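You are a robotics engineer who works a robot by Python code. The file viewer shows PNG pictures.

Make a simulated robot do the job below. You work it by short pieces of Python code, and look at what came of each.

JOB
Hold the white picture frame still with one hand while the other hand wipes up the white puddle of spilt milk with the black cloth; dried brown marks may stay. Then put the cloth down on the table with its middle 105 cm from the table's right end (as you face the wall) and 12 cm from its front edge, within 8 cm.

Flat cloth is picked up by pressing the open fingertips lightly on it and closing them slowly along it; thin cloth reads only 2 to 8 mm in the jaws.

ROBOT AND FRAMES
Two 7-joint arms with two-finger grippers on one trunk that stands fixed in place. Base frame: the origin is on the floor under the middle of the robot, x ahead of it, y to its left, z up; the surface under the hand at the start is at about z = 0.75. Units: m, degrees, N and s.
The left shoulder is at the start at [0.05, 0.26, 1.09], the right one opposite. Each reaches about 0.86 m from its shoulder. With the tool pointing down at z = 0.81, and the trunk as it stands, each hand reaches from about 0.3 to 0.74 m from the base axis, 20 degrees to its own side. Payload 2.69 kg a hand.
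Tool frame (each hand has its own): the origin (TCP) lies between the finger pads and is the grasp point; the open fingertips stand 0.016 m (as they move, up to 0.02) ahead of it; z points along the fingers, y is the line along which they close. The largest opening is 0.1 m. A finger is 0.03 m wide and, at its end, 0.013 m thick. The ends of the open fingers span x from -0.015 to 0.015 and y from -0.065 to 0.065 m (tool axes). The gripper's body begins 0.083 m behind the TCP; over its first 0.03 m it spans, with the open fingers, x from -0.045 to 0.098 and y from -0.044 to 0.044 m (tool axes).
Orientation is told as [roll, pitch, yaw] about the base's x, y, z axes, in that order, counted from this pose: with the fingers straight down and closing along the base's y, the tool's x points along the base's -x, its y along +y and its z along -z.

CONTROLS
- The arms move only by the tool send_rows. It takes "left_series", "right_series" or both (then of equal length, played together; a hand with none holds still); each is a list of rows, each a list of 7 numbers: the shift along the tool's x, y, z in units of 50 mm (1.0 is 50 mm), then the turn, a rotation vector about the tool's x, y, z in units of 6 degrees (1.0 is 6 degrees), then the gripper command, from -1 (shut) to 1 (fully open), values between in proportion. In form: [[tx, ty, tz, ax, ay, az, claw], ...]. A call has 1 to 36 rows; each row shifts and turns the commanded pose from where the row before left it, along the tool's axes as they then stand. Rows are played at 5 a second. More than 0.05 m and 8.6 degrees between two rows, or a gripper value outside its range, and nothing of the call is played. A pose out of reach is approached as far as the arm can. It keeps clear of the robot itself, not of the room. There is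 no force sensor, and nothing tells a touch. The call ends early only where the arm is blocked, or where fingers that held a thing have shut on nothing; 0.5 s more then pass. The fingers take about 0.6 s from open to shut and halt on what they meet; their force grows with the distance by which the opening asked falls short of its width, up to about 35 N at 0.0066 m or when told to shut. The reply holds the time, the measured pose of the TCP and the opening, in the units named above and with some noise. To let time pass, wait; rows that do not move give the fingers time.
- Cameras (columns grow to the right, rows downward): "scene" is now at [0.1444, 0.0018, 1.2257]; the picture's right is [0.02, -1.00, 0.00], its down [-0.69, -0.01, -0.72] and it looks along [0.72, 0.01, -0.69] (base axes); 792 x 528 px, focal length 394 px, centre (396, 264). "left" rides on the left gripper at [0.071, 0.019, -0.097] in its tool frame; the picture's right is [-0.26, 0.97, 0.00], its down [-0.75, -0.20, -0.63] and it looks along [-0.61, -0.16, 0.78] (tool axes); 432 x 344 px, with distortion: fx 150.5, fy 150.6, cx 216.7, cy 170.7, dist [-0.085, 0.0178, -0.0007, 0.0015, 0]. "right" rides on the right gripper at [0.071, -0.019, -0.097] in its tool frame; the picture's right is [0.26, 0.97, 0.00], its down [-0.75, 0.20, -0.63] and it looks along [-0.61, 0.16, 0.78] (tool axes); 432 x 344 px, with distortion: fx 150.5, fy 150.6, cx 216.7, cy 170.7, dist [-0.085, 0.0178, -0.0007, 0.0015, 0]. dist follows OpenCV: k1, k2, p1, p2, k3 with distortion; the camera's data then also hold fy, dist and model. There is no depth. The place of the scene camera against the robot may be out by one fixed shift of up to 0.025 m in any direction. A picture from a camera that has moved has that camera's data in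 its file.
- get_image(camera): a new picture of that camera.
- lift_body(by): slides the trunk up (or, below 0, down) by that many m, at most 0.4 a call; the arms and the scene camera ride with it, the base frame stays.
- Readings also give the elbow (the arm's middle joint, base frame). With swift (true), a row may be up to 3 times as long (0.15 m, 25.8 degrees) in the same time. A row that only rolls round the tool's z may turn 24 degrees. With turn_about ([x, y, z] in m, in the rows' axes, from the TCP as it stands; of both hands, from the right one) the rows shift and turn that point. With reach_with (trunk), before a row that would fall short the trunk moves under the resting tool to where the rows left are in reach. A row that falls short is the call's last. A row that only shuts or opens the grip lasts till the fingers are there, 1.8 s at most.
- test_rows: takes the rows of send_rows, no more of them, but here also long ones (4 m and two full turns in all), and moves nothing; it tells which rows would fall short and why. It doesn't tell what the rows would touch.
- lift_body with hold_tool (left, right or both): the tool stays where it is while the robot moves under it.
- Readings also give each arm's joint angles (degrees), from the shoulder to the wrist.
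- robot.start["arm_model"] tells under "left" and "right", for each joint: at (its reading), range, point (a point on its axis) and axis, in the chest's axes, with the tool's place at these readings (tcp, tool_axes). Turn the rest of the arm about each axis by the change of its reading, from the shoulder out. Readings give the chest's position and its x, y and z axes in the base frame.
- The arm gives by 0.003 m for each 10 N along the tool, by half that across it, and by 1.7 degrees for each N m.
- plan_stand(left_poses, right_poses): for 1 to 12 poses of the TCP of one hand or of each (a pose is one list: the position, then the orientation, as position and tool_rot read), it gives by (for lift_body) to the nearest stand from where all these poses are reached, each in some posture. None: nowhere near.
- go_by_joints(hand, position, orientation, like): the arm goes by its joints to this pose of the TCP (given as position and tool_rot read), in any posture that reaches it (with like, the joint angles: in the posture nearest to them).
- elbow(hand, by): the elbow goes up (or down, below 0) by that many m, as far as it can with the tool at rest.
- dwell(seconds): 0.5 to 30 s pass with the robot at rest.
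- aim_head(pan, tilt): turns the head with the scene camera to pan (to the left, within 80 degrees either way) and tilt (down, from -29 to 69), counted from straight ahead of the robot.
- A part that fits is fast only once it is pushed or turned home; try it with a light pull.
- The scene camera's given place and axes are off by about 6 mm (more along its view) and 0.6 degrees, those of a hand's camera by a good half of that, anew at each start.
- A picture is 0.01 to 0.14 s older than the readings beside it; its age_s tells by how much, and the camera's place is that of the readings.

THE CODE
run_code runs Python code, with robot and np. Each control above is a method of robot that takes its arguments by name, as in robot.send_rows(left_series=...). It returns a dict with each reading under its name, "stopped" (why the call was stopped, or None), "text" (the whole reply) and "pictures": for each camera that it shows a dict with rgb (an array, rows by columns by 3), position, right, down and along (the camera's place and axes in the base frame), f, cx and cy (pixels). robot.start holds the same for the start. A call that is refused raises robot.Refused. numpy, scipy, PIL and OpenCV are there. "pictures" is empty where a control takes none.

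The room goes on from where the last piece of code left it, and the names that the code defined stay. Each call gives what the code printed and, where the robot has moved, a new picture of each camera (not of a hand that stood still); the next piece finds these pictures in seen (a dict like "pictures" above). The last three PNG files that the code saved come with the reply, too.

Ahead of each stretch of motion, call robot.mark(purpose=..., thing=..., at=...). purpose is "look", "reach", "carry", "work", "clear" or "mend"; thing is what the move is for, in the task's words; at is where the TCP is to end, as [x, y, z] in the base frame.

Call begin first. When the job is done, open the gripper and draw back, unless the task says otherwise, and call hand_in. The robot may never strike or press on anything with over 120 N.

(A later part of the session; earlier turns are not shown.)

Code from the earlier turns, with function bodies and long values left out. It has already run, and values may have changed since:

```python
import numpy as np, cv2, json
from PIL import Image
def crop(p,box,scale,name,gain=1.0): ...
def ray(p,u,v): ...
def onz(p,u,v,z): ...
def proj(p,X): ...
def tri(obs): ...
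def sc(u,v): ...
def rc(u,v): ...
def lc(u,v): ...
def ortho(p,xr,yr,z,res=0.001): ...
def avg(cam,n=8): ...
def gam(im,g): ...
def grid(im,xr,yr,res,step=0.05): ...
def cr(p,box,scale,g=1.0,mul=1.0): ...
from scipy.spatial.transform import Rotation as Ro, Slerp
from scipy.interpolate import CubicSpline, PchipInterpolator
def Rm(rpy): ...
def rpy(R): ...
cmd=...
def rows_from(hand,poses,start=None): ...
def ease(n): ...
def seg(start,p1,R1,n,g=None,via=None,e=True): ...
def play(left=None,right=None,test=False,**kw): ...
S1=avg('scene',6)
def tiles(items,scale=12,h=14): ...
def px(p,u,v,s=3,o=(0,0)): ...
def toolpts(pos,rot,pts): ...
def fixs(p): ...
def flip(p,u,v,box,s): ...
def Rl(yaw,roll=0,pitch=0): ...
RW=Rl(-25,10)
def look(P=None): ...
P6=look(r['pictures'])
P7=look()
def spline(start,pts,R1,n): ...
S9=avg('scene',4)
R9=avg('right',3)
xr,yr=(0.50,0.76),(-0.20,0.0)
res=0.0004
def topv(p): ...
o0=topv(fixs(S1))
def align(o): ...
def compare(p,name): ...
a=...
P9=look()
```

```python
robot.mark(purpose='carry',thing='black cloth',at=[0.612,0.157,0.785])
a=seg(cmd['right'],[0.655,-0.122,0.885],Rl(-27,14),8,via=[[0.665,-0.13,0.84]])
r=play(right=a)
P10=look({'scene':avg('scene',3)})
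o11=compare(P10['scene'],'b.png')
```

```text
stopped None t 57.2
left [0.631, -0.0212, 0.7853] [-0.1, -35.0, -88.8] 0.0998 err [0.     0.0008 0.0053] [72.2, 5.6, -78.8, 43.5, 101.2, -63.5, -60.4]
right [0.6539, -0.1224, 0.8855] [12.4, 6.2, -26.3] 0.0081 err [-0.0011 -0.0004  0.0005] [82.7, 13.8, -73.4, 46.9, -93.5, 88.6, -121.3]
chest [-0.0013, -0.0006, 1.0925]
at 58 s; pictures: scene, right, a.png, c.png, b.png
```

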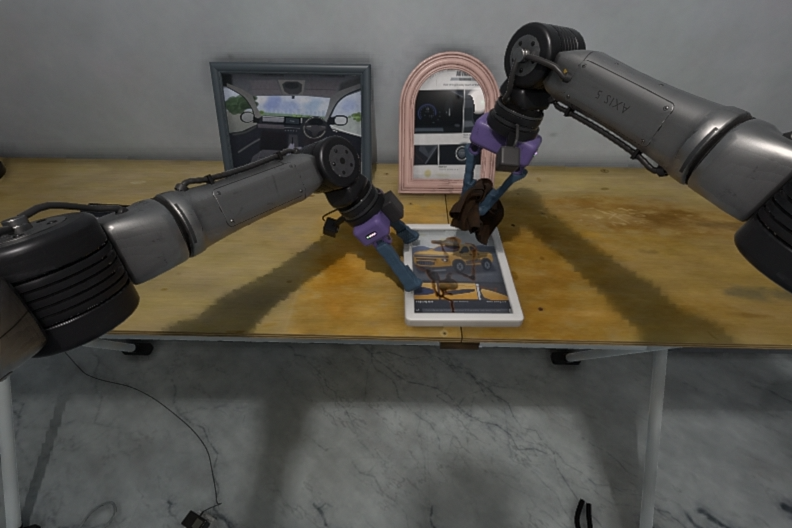

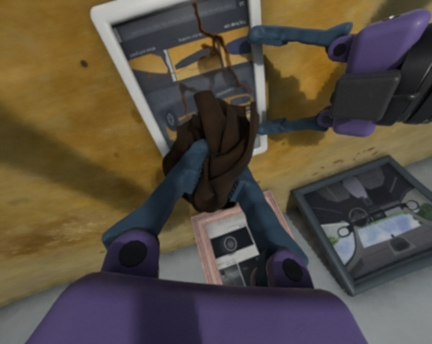

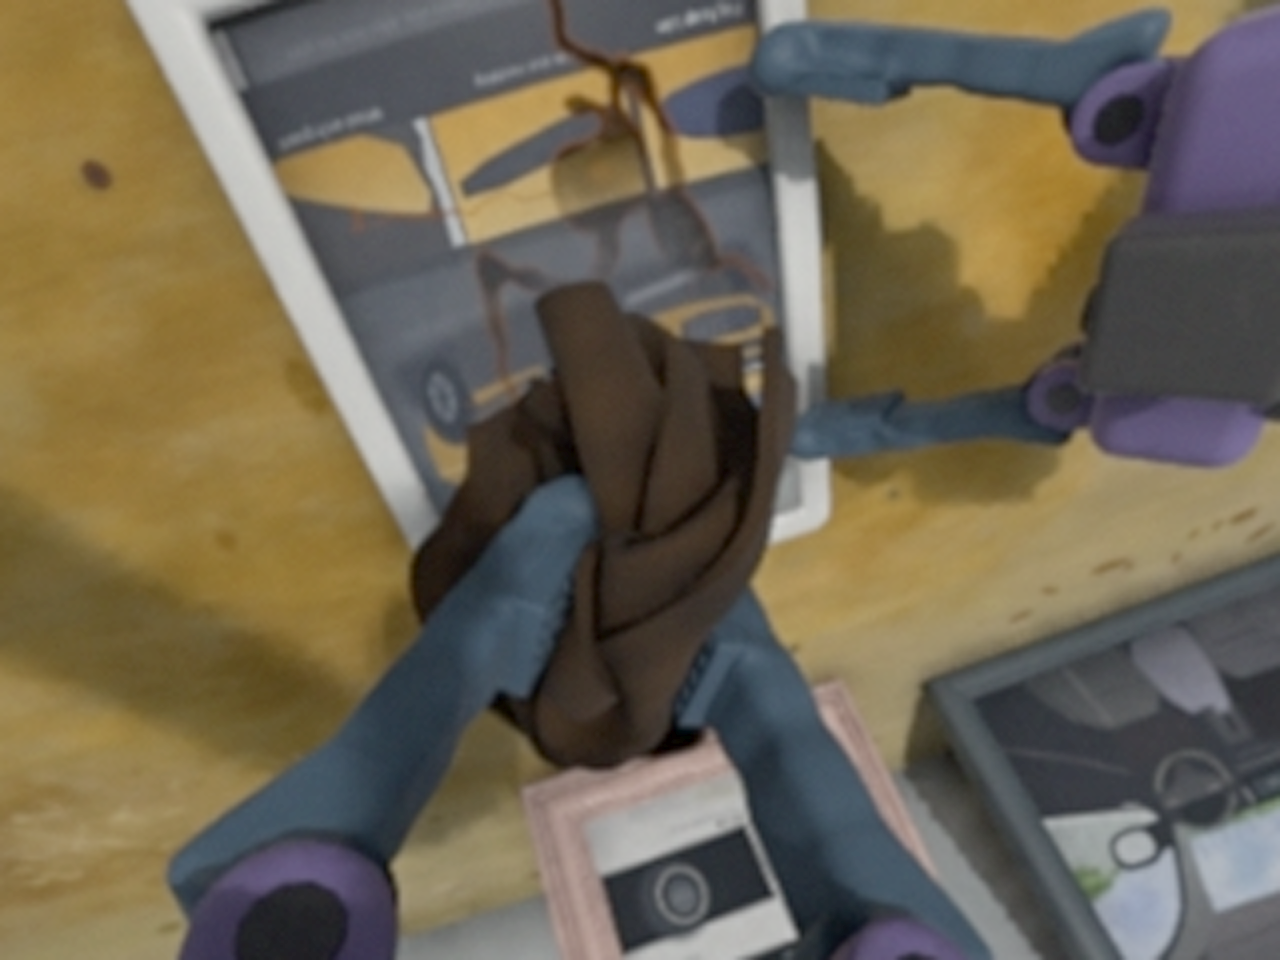

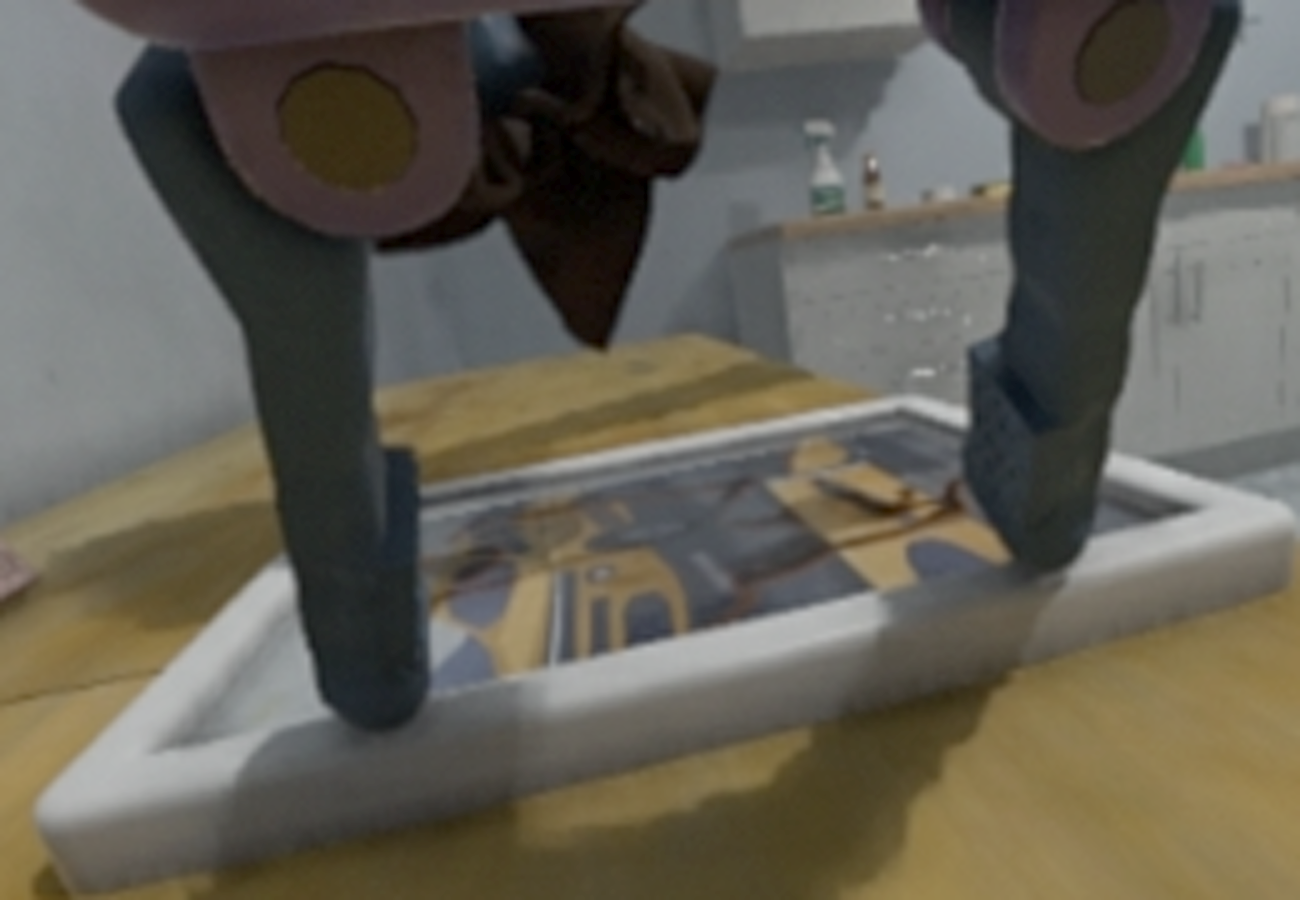

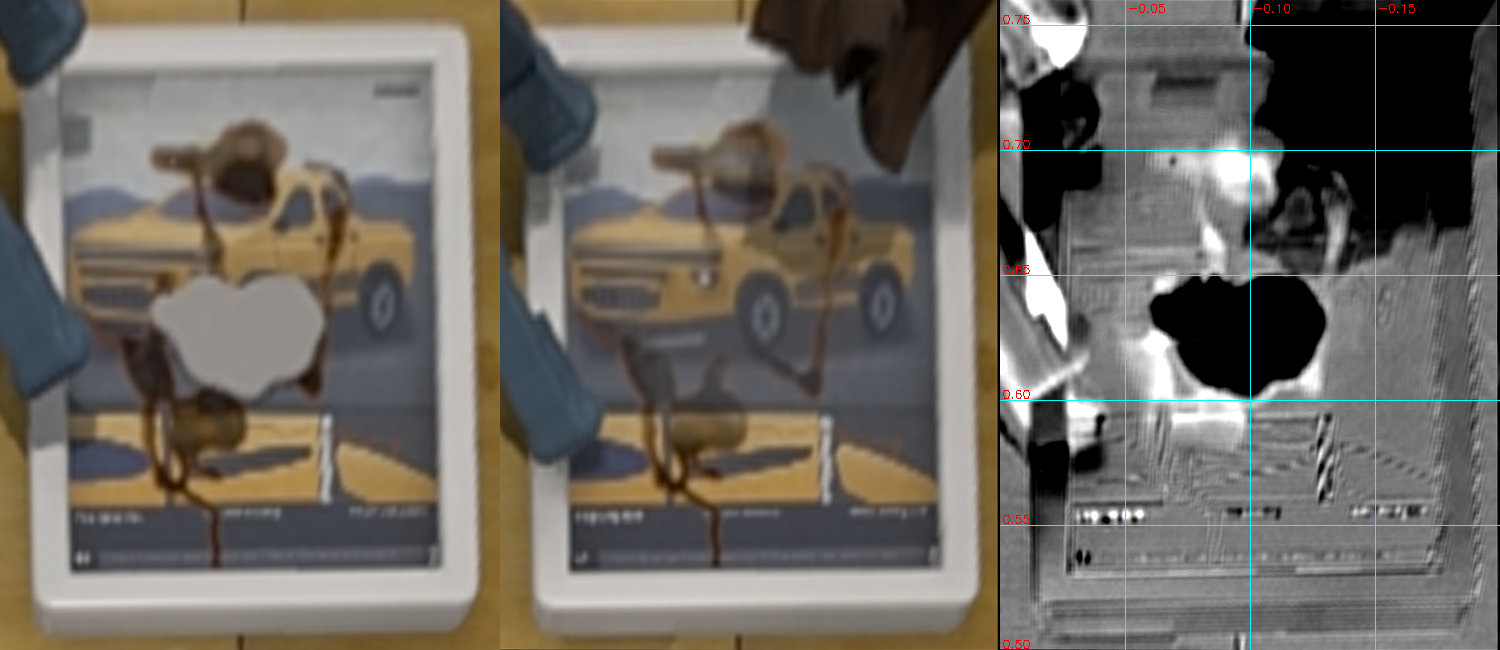

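```python
def Rlean(yaw,lean,az):
    ax=np.array([np.sin(np.radians(az)),-np.cos(np.radians(az)),0])
    return Ro.from_rotvec(ax*np.radians(lean)).as_matrix()@Rm([0,0,yaw])
for lean in [24,28,32]:
    RP=Rlean(10,lean,37); print(lean,RP[:,2],RP[:,1],rpy(RP))
    a=seg(cmd['right'],[0.608,0.160,0.786],RP,18,via=[[0.62,0.03,0.90],[0.606,0.15,0.89]])
    play(right=a,test=True)
b=seg(cmd['left'],[0.52,0.34,0.98],Rm([0,-15,-60]),15,via=[[0.631,-0.012,0.87]])
t=play(left=b,test=True)
if 'every row is in reach' in t['text']:
    robot.mark(purpose='clear',thing='white picture frame',at=[0.52,0.34,0.98])
    r=play(left=b)
```

```text
24 [ 0.3248  0.2448 -0.9135] [-0.205   0.9612  0.1847] [ 11.4272 -21.248    7.8496]
right hand would fall short: row 7, 8, 9, 10, 11, 12, 13, 14, 15, 16, 17, 18 (row 7: the arm would meet the other arm; short by 0.01 m and 1.0 degrees; no clear posture reaches the last pose from here; it does with the tool turned by [12.0, -9.0, 2.0] degrees about the base axes; with reach_with the robot looks for a place from which the rows are in reach)
28 [ 0.3749  0.2825 -0.8829] [-0.2161  0.9528  0.2131] [ 13.5711 -24.7274   7.0119]
right hand would fall short: row 7, 8, 9, 10, 11, 12, 13, 14, 15, 16, 17, 18 (row 7: the arm would meet the other arm; short by 0.01 m and 1.0 degrees; the last pose is in reach with the trunk moved by 0.1 m; with reach_with the robot looks for a place from which the rows are in reach)
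32 [ 0.4232  0.3189 -0.848 ] [-0.2287  0.9433  0.2406] [ 15.8378 -28.1747   6.0017]
right hand would fall short: row 7, 8, 9, 10, 11, 12, 13, 14, 15, 16, 17, 18 (row 7: the arm would meet the other arm; short by 0.009 m and 1.0 degrees; the last pose is in reach with the trunk moved by 0.05 m; with reach_with the robot looks for a place from which the rows are in reach)
every row is in reach
stopped None t 61.0
left [0.5206, 0.339, 0.9814] [0.1, -15.1, -60.1] 0.0998 err [ 0.0006 -0.001   0.0014] [93.9, 61.8, -80.2, 94.9, 99.7, -89.4, -25.8]
right [0.6547, -0.1221, 0.8841] [12.4, 6.3, -26.3] 0.0081 err [-0.0003 -0.0001 -0.0009] [82.8, 13.8, -73.4, 46.9, -93.5, 88.7, -121.3]
chest [-0.0006, 0.0005, 1.0902]
at 61 s; pictures: scene, left
```

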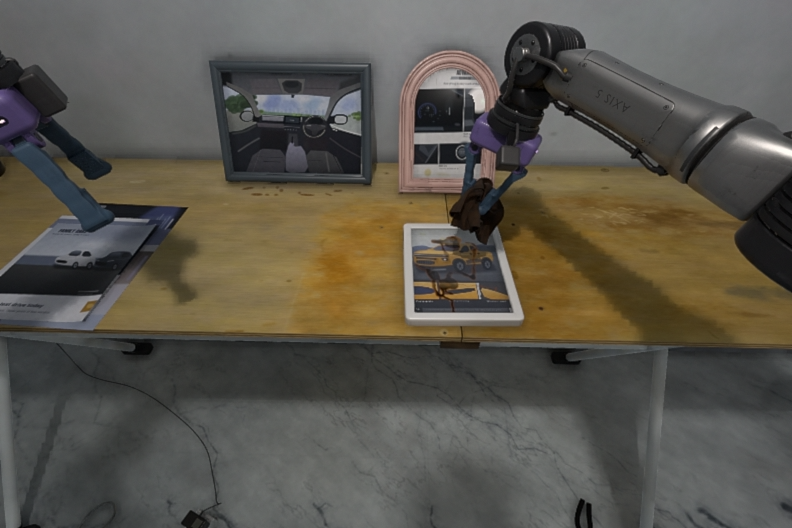

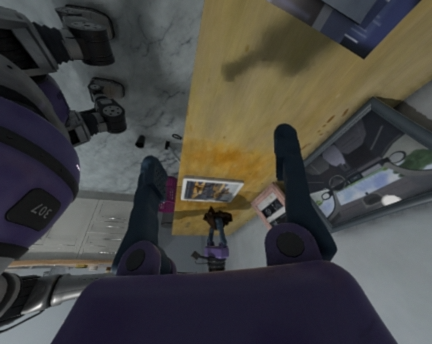

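```python
for yaw,lean,az,p in [(10,28,37,[0.608,0.160,0.786]),(10,32,37,[0.608,0.160,0.786]),(10,32,60,[0.608,0.160,0.786]),(-40,30,60,[0.61,0.16,0.786]),(-60,30,75,[0.61,0.16,0.786]),(20,35,50,[0.608,0.155,0.786]),(10,30,50,[0.60,0.15,0.786])]:
    RP=Rlean(yaw,lean,az); print(yaw,lean,az,RP[:,2],RP[:,1],rpy(RP))
    a=seg(cmd['right'],p,RP,18,via=[[0.62,0.03,0.90],[p[0]-0.004,p[1]-0.012,0.89]])
    play(right=a,test=True)
```

```text
10 28 37 [ 0.3749  0.2825 -0.8829] [-0.2161  0.9528  0.2131] [ 13.5711 -24.7274   7.0119]
every row is in reach
10 32 37 [ 0.4232  0.3189 -0.848 ] [-0.2287  0.9433  0.2406] [ 15.8378 -28.1747   6.0017]
every row is in reach
10 32 60 [ 0.265   0.4589 -0.848 ] [-0.2318  0.884   0.4059] [ 25.5794 -19.915    5.4355]
every row is in reach
-40 30 60 [ 0.25   0.433 -0.866] [0.5768 0.6518 0.4924] [ 29.6217   4.9809 -38.6822]
every row is in reach
-60 30 75 [ 0.1294  0.483  -0.866 ] [0.8415 0.4085 0.3536] [ 22.2077  20.7048 -55.8934]
every row is in reach
20 35 50 [ 0.3687  0.4394 -0.8192] [-0.4001  0.8704  0.2868] [ 19.2953 -29.784   14.8233]
every row is in reach
10 30 50 [ 0.3214  0.383  -0.866 ] [-0.229   0.9188  0.3214] [ 20.3606 -22.521    5.9047]
every row is in reach
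at 61 s; pictures: scene
```

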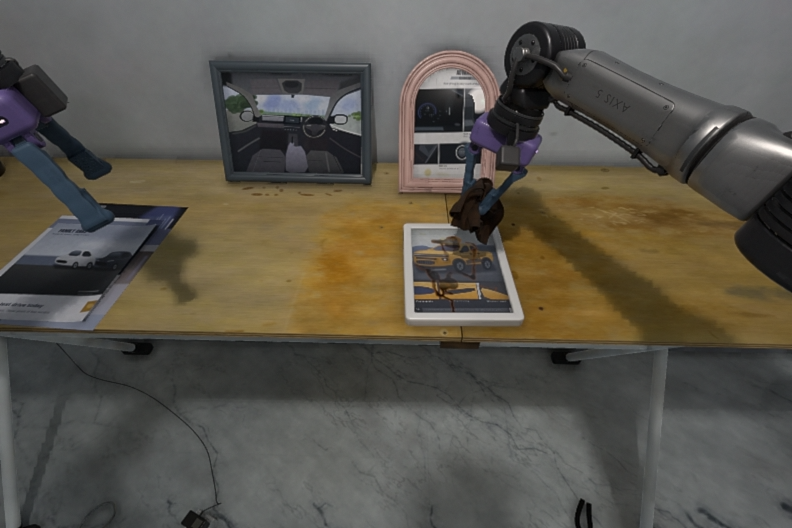

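```python
RP=Rlean(10,32,37); p=[0.608,0.158,0.785]
robot.mark(purpose='carry',thing='black cloth',at=p)
a=seg(cmd['right'],p,RP,18,via=[[0.62,0.03,0.90],[p[0]-0.004,p[1]-0.012,0.89]])
r=play(right=a)
P={c:robot.get_image(camera=c)['pictures'][c] for c in ['scene','left']}
Image.fromarray(cr(P['scene'],(220,170,440,345),5,1.3)).save('a.png')
Image.fromarray(cr(P['left'],(130,70,330,250),5,1.4)[::-1,::-1]).save('b.png')
```

```text
stopped None t 65.5
left [0.5206, 0.3387, 0.9812] [0.1, -14.9, -60.1] 0.0998 err [ 0.0006 -0.0013  0.0012] [93.9, 61.7, -80.2, 94.9, 99.6, -89.5, -25.7]
right [0.6072, 0.1592, 0.7856] [15.8, -28.1, 6.1] 0.0076 err [-0.0008  0.0012  0.0006] [74.4, -10.6, -89.6, 51.4, -120.3, 54.9, -121.2]
chest [-0.0007, 0.0006, 1.0899]
at 66 s; pictures: scene, right, a.png, b.png
```

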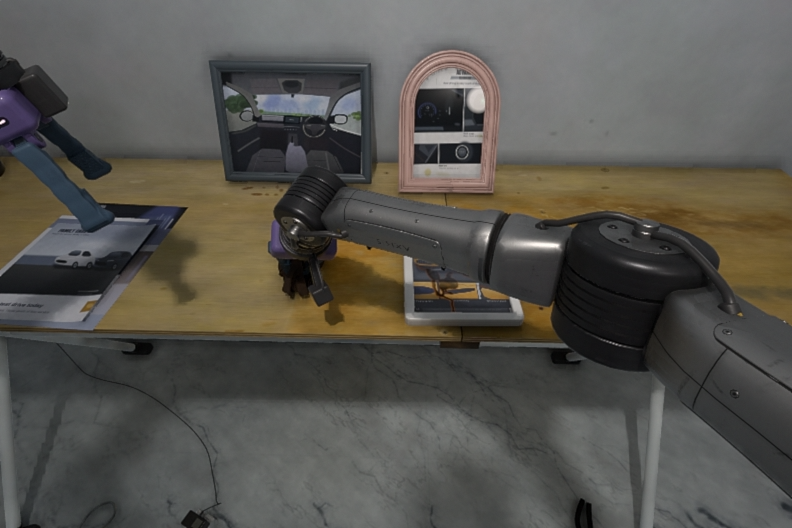

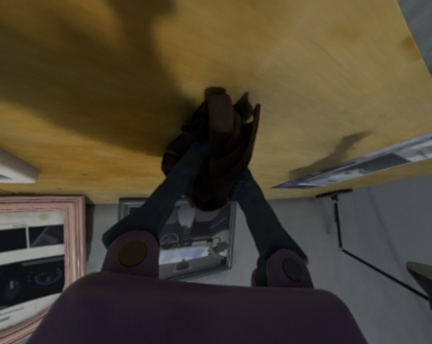

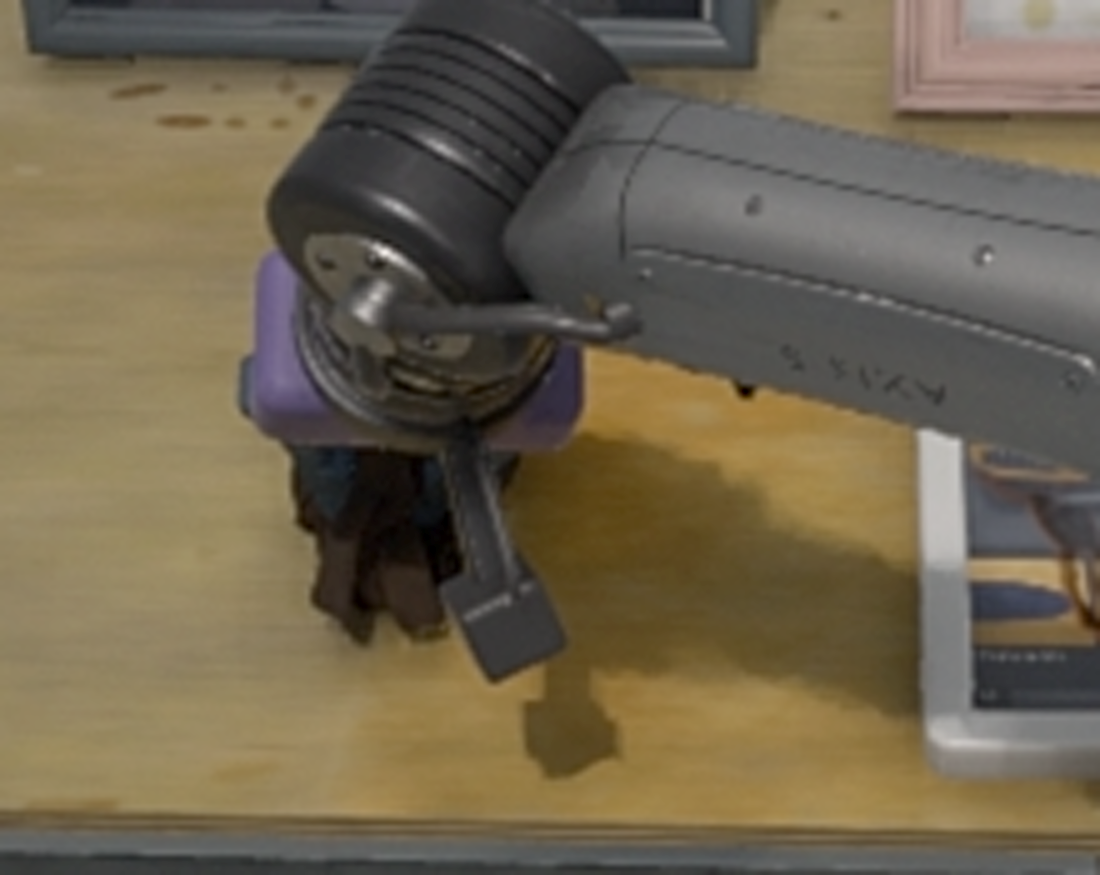

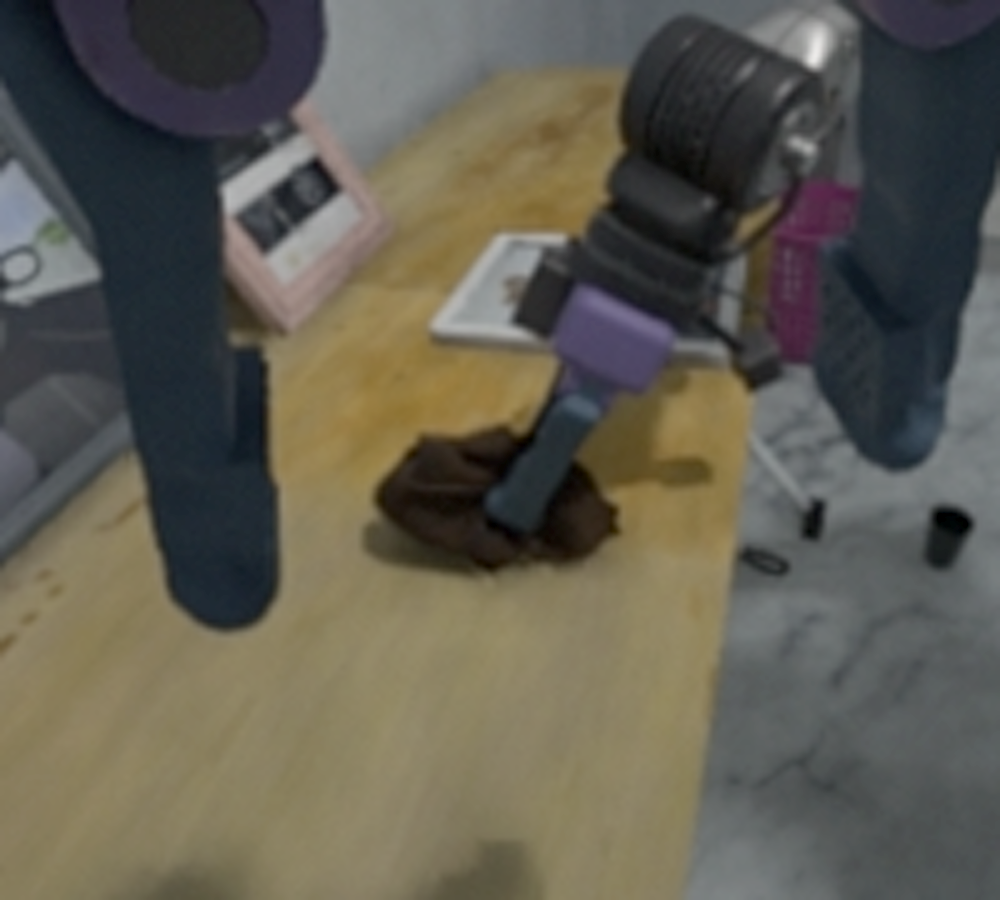

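```python
robot.mark(purpose='clear',thing='black cloth',at=[0.52,-0.22,0.99])
a=seg(cmd['right'],[0.607,0.157,0.793],RP,5,g=1,e=False)
a+=seg(a[-1],[0.572,0.115,0.885],Rlean(8,28,37),7,via=[[0.59,0.143,0.84]])
r=play(right=a)
P={c:robot.get_image(camera=c)['pictures'][c] for c in ['left']}
Image.fromarray(cr(P['left'],(130,70,330,250),5,1.4)[::-1,::-1]).save('b.png')
```

```text
stopped None t 68.7
left [0.5206, 0.3388, 0.9811] [0.1, -14.9, -60.1] 0.0998 err [ 0.0006 -0.0012  0.0011] [93.8, 61.7, -80.2, 94.9, 99.6, -89.4, -25.8]
right [0.5719, 0.1154, 0.8847] [14.6, -24.2, 4.9] 0.0997 err [-0.0001  0.0004 -0.0003] [82.4, 0.1, -83.9, 72.5, -115.4, 70.5, -114.0]
chest [-0.0005, 0.0005, 1.0914]
at 69 s; pictures: scene, right, b.png
```

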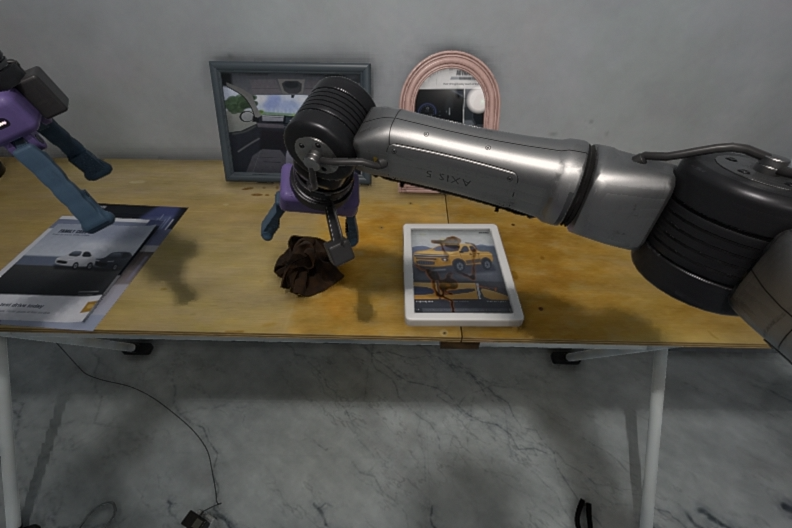

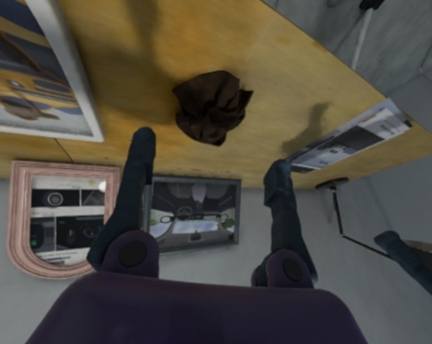

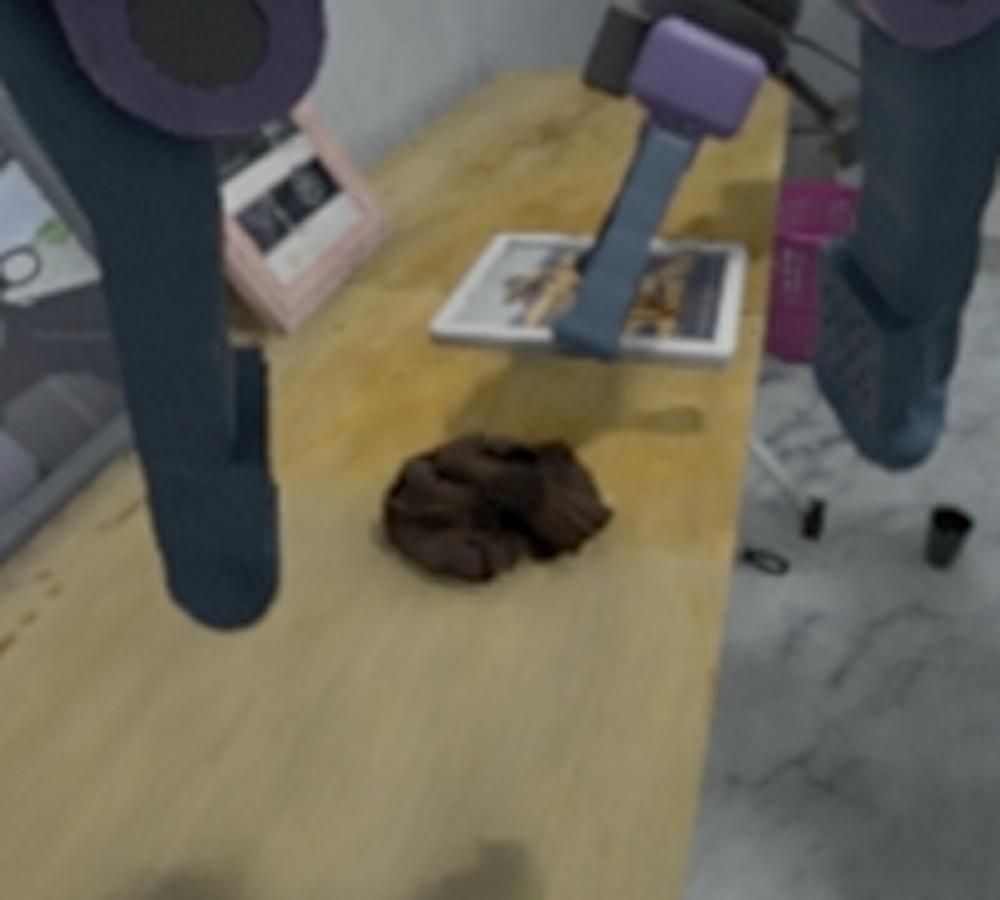

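```python
a=seg(cmd['right'],[0.52,-0.22,0.99],Rlean(0,15,20),12,via=[[0.54,0.04,0.97]])
t=play(right=a,test=True)
if 'every row is in reach' in t['text']:
    r=play(right=a)
SF=avg('scene',3); LF=robot.get_image(camera='left')['pictures']['left']
compare(SF,'b.png')
X,Y=(0.46,0.80),(-0.42,0.32)
ims=[]
for q in (fixs(SF),LF):
    o=ortho(q,X,Y,0.768,0.0006); ims.append(grid(gam(o,1.3),X,Y,0.0006))
    m=(o.astype(int).sum(2)<130); m[:int((X[1]-0.72)/0.0006)]=0; m[int((X[1]-0.52)/0.0006):]=0; m[:,:int((Y[1]-0.24)/0.0006)]=0; m[:,int((Y[1]-0.07)/0.0006):]=0
    n,lab,st,cen=cv2.connectedComponentsWithStats(m.astype(np.uint8)); k=1+np.argmax(st[1:,4])
    cx,cy=X[1]-cen[k][1]*0.0006,Y[1]-cen[k][0]*0.0006
    print('cloth middle',round(cx,3),round(cy,3),'from right end',round(cy+0.893,3),'from front',round(cx-0.495,3))
Image.fromarray(np.vstack(ims)).save('a.png')
```

```text
every row is in reach
stopped None t 71.4
left [0.5207, 0.3388, 0.9811] [0.1, -14.9, -60.1] 0.0998 err [ 0.0007 -0.0012  0.0011] [93.8, 61.7, -80.2, 94.9, 99.5, -89.4, -25.8]
right [0.5191, -0.2242, 0.9912] [5.4, -13.8, -0.5] 0.0997 err [-0.0009 -0.0042  0.0012] [90.7, 47.5, -73.9, 104.1, -94.1, 93.8, -124.4]
chest [-0.0005, 0.0005, 1.0914]
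cloth middle 0.626 0.148 from right end 1.041 from front 0.131
cloth middle 0.626 0.162 from right end 1.055 from front 0.131
at 71 s; pictures: scene, right, b.png, a.png
```

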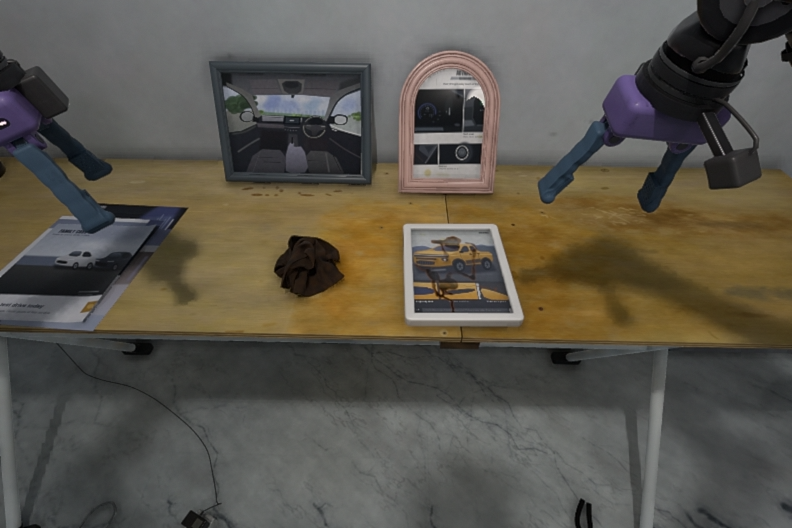

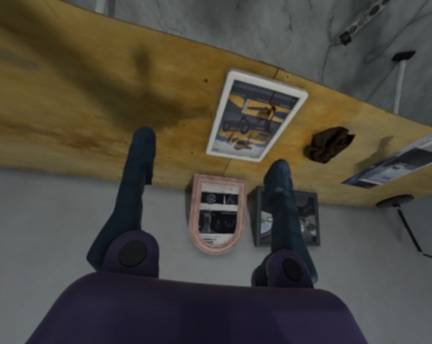

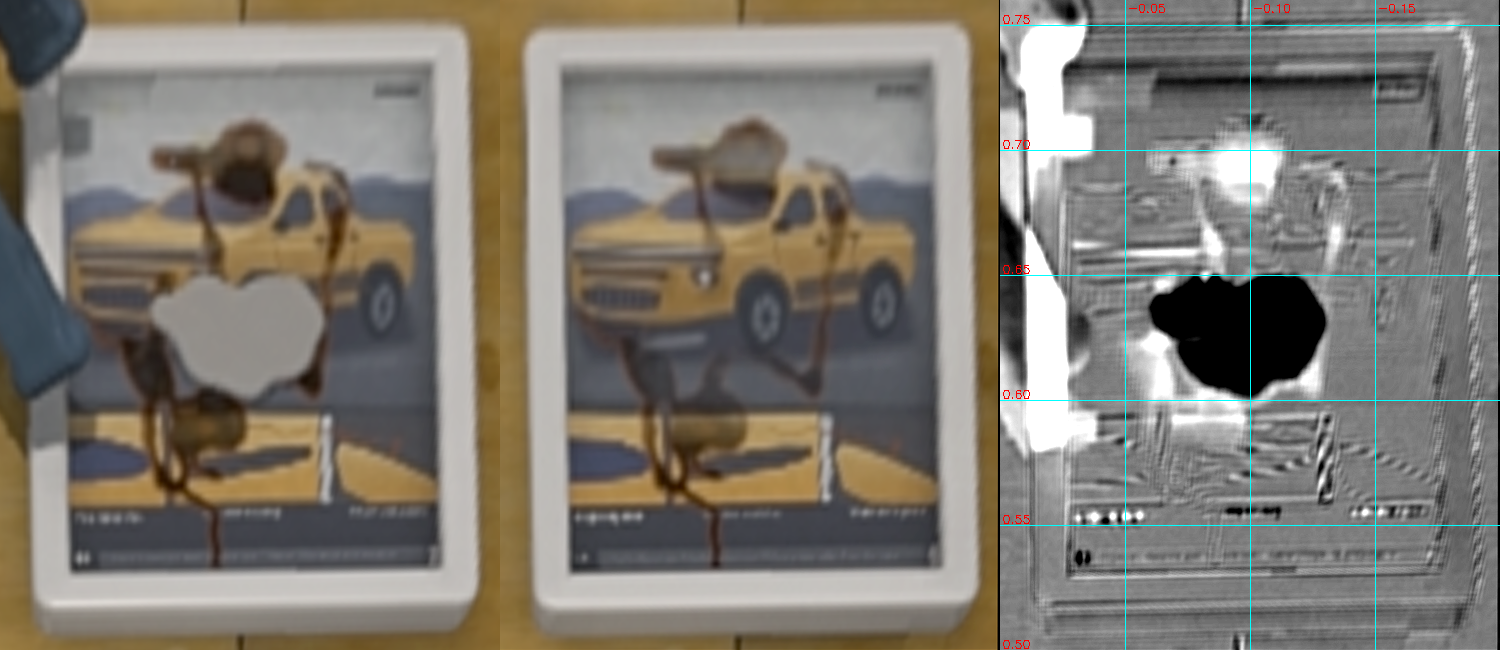

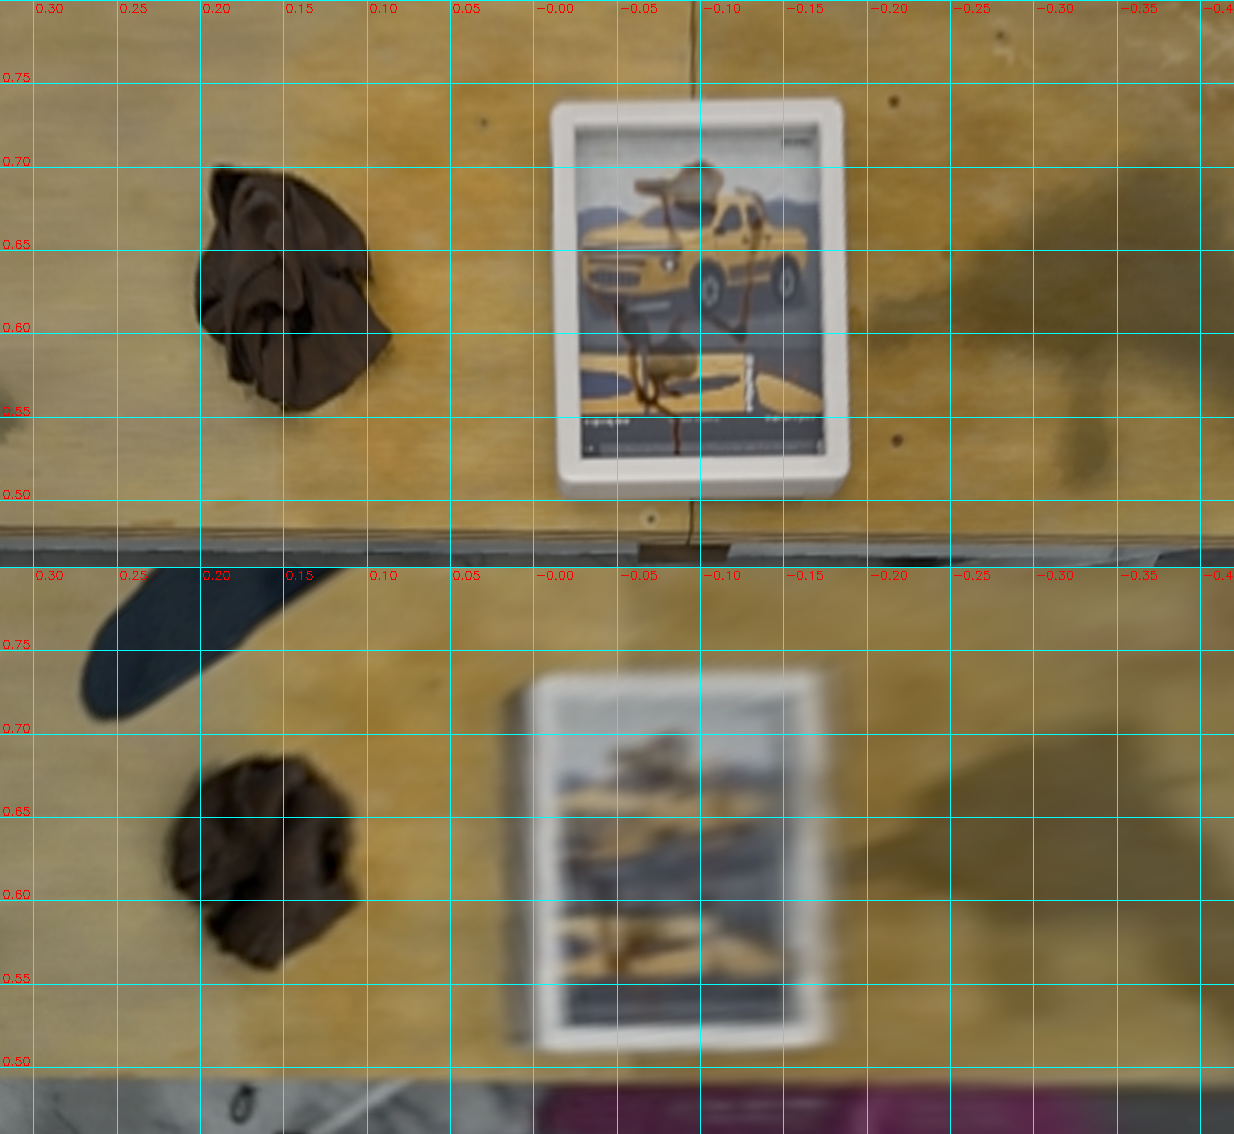

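Request:
hand_in()

```text
Handed in.
```

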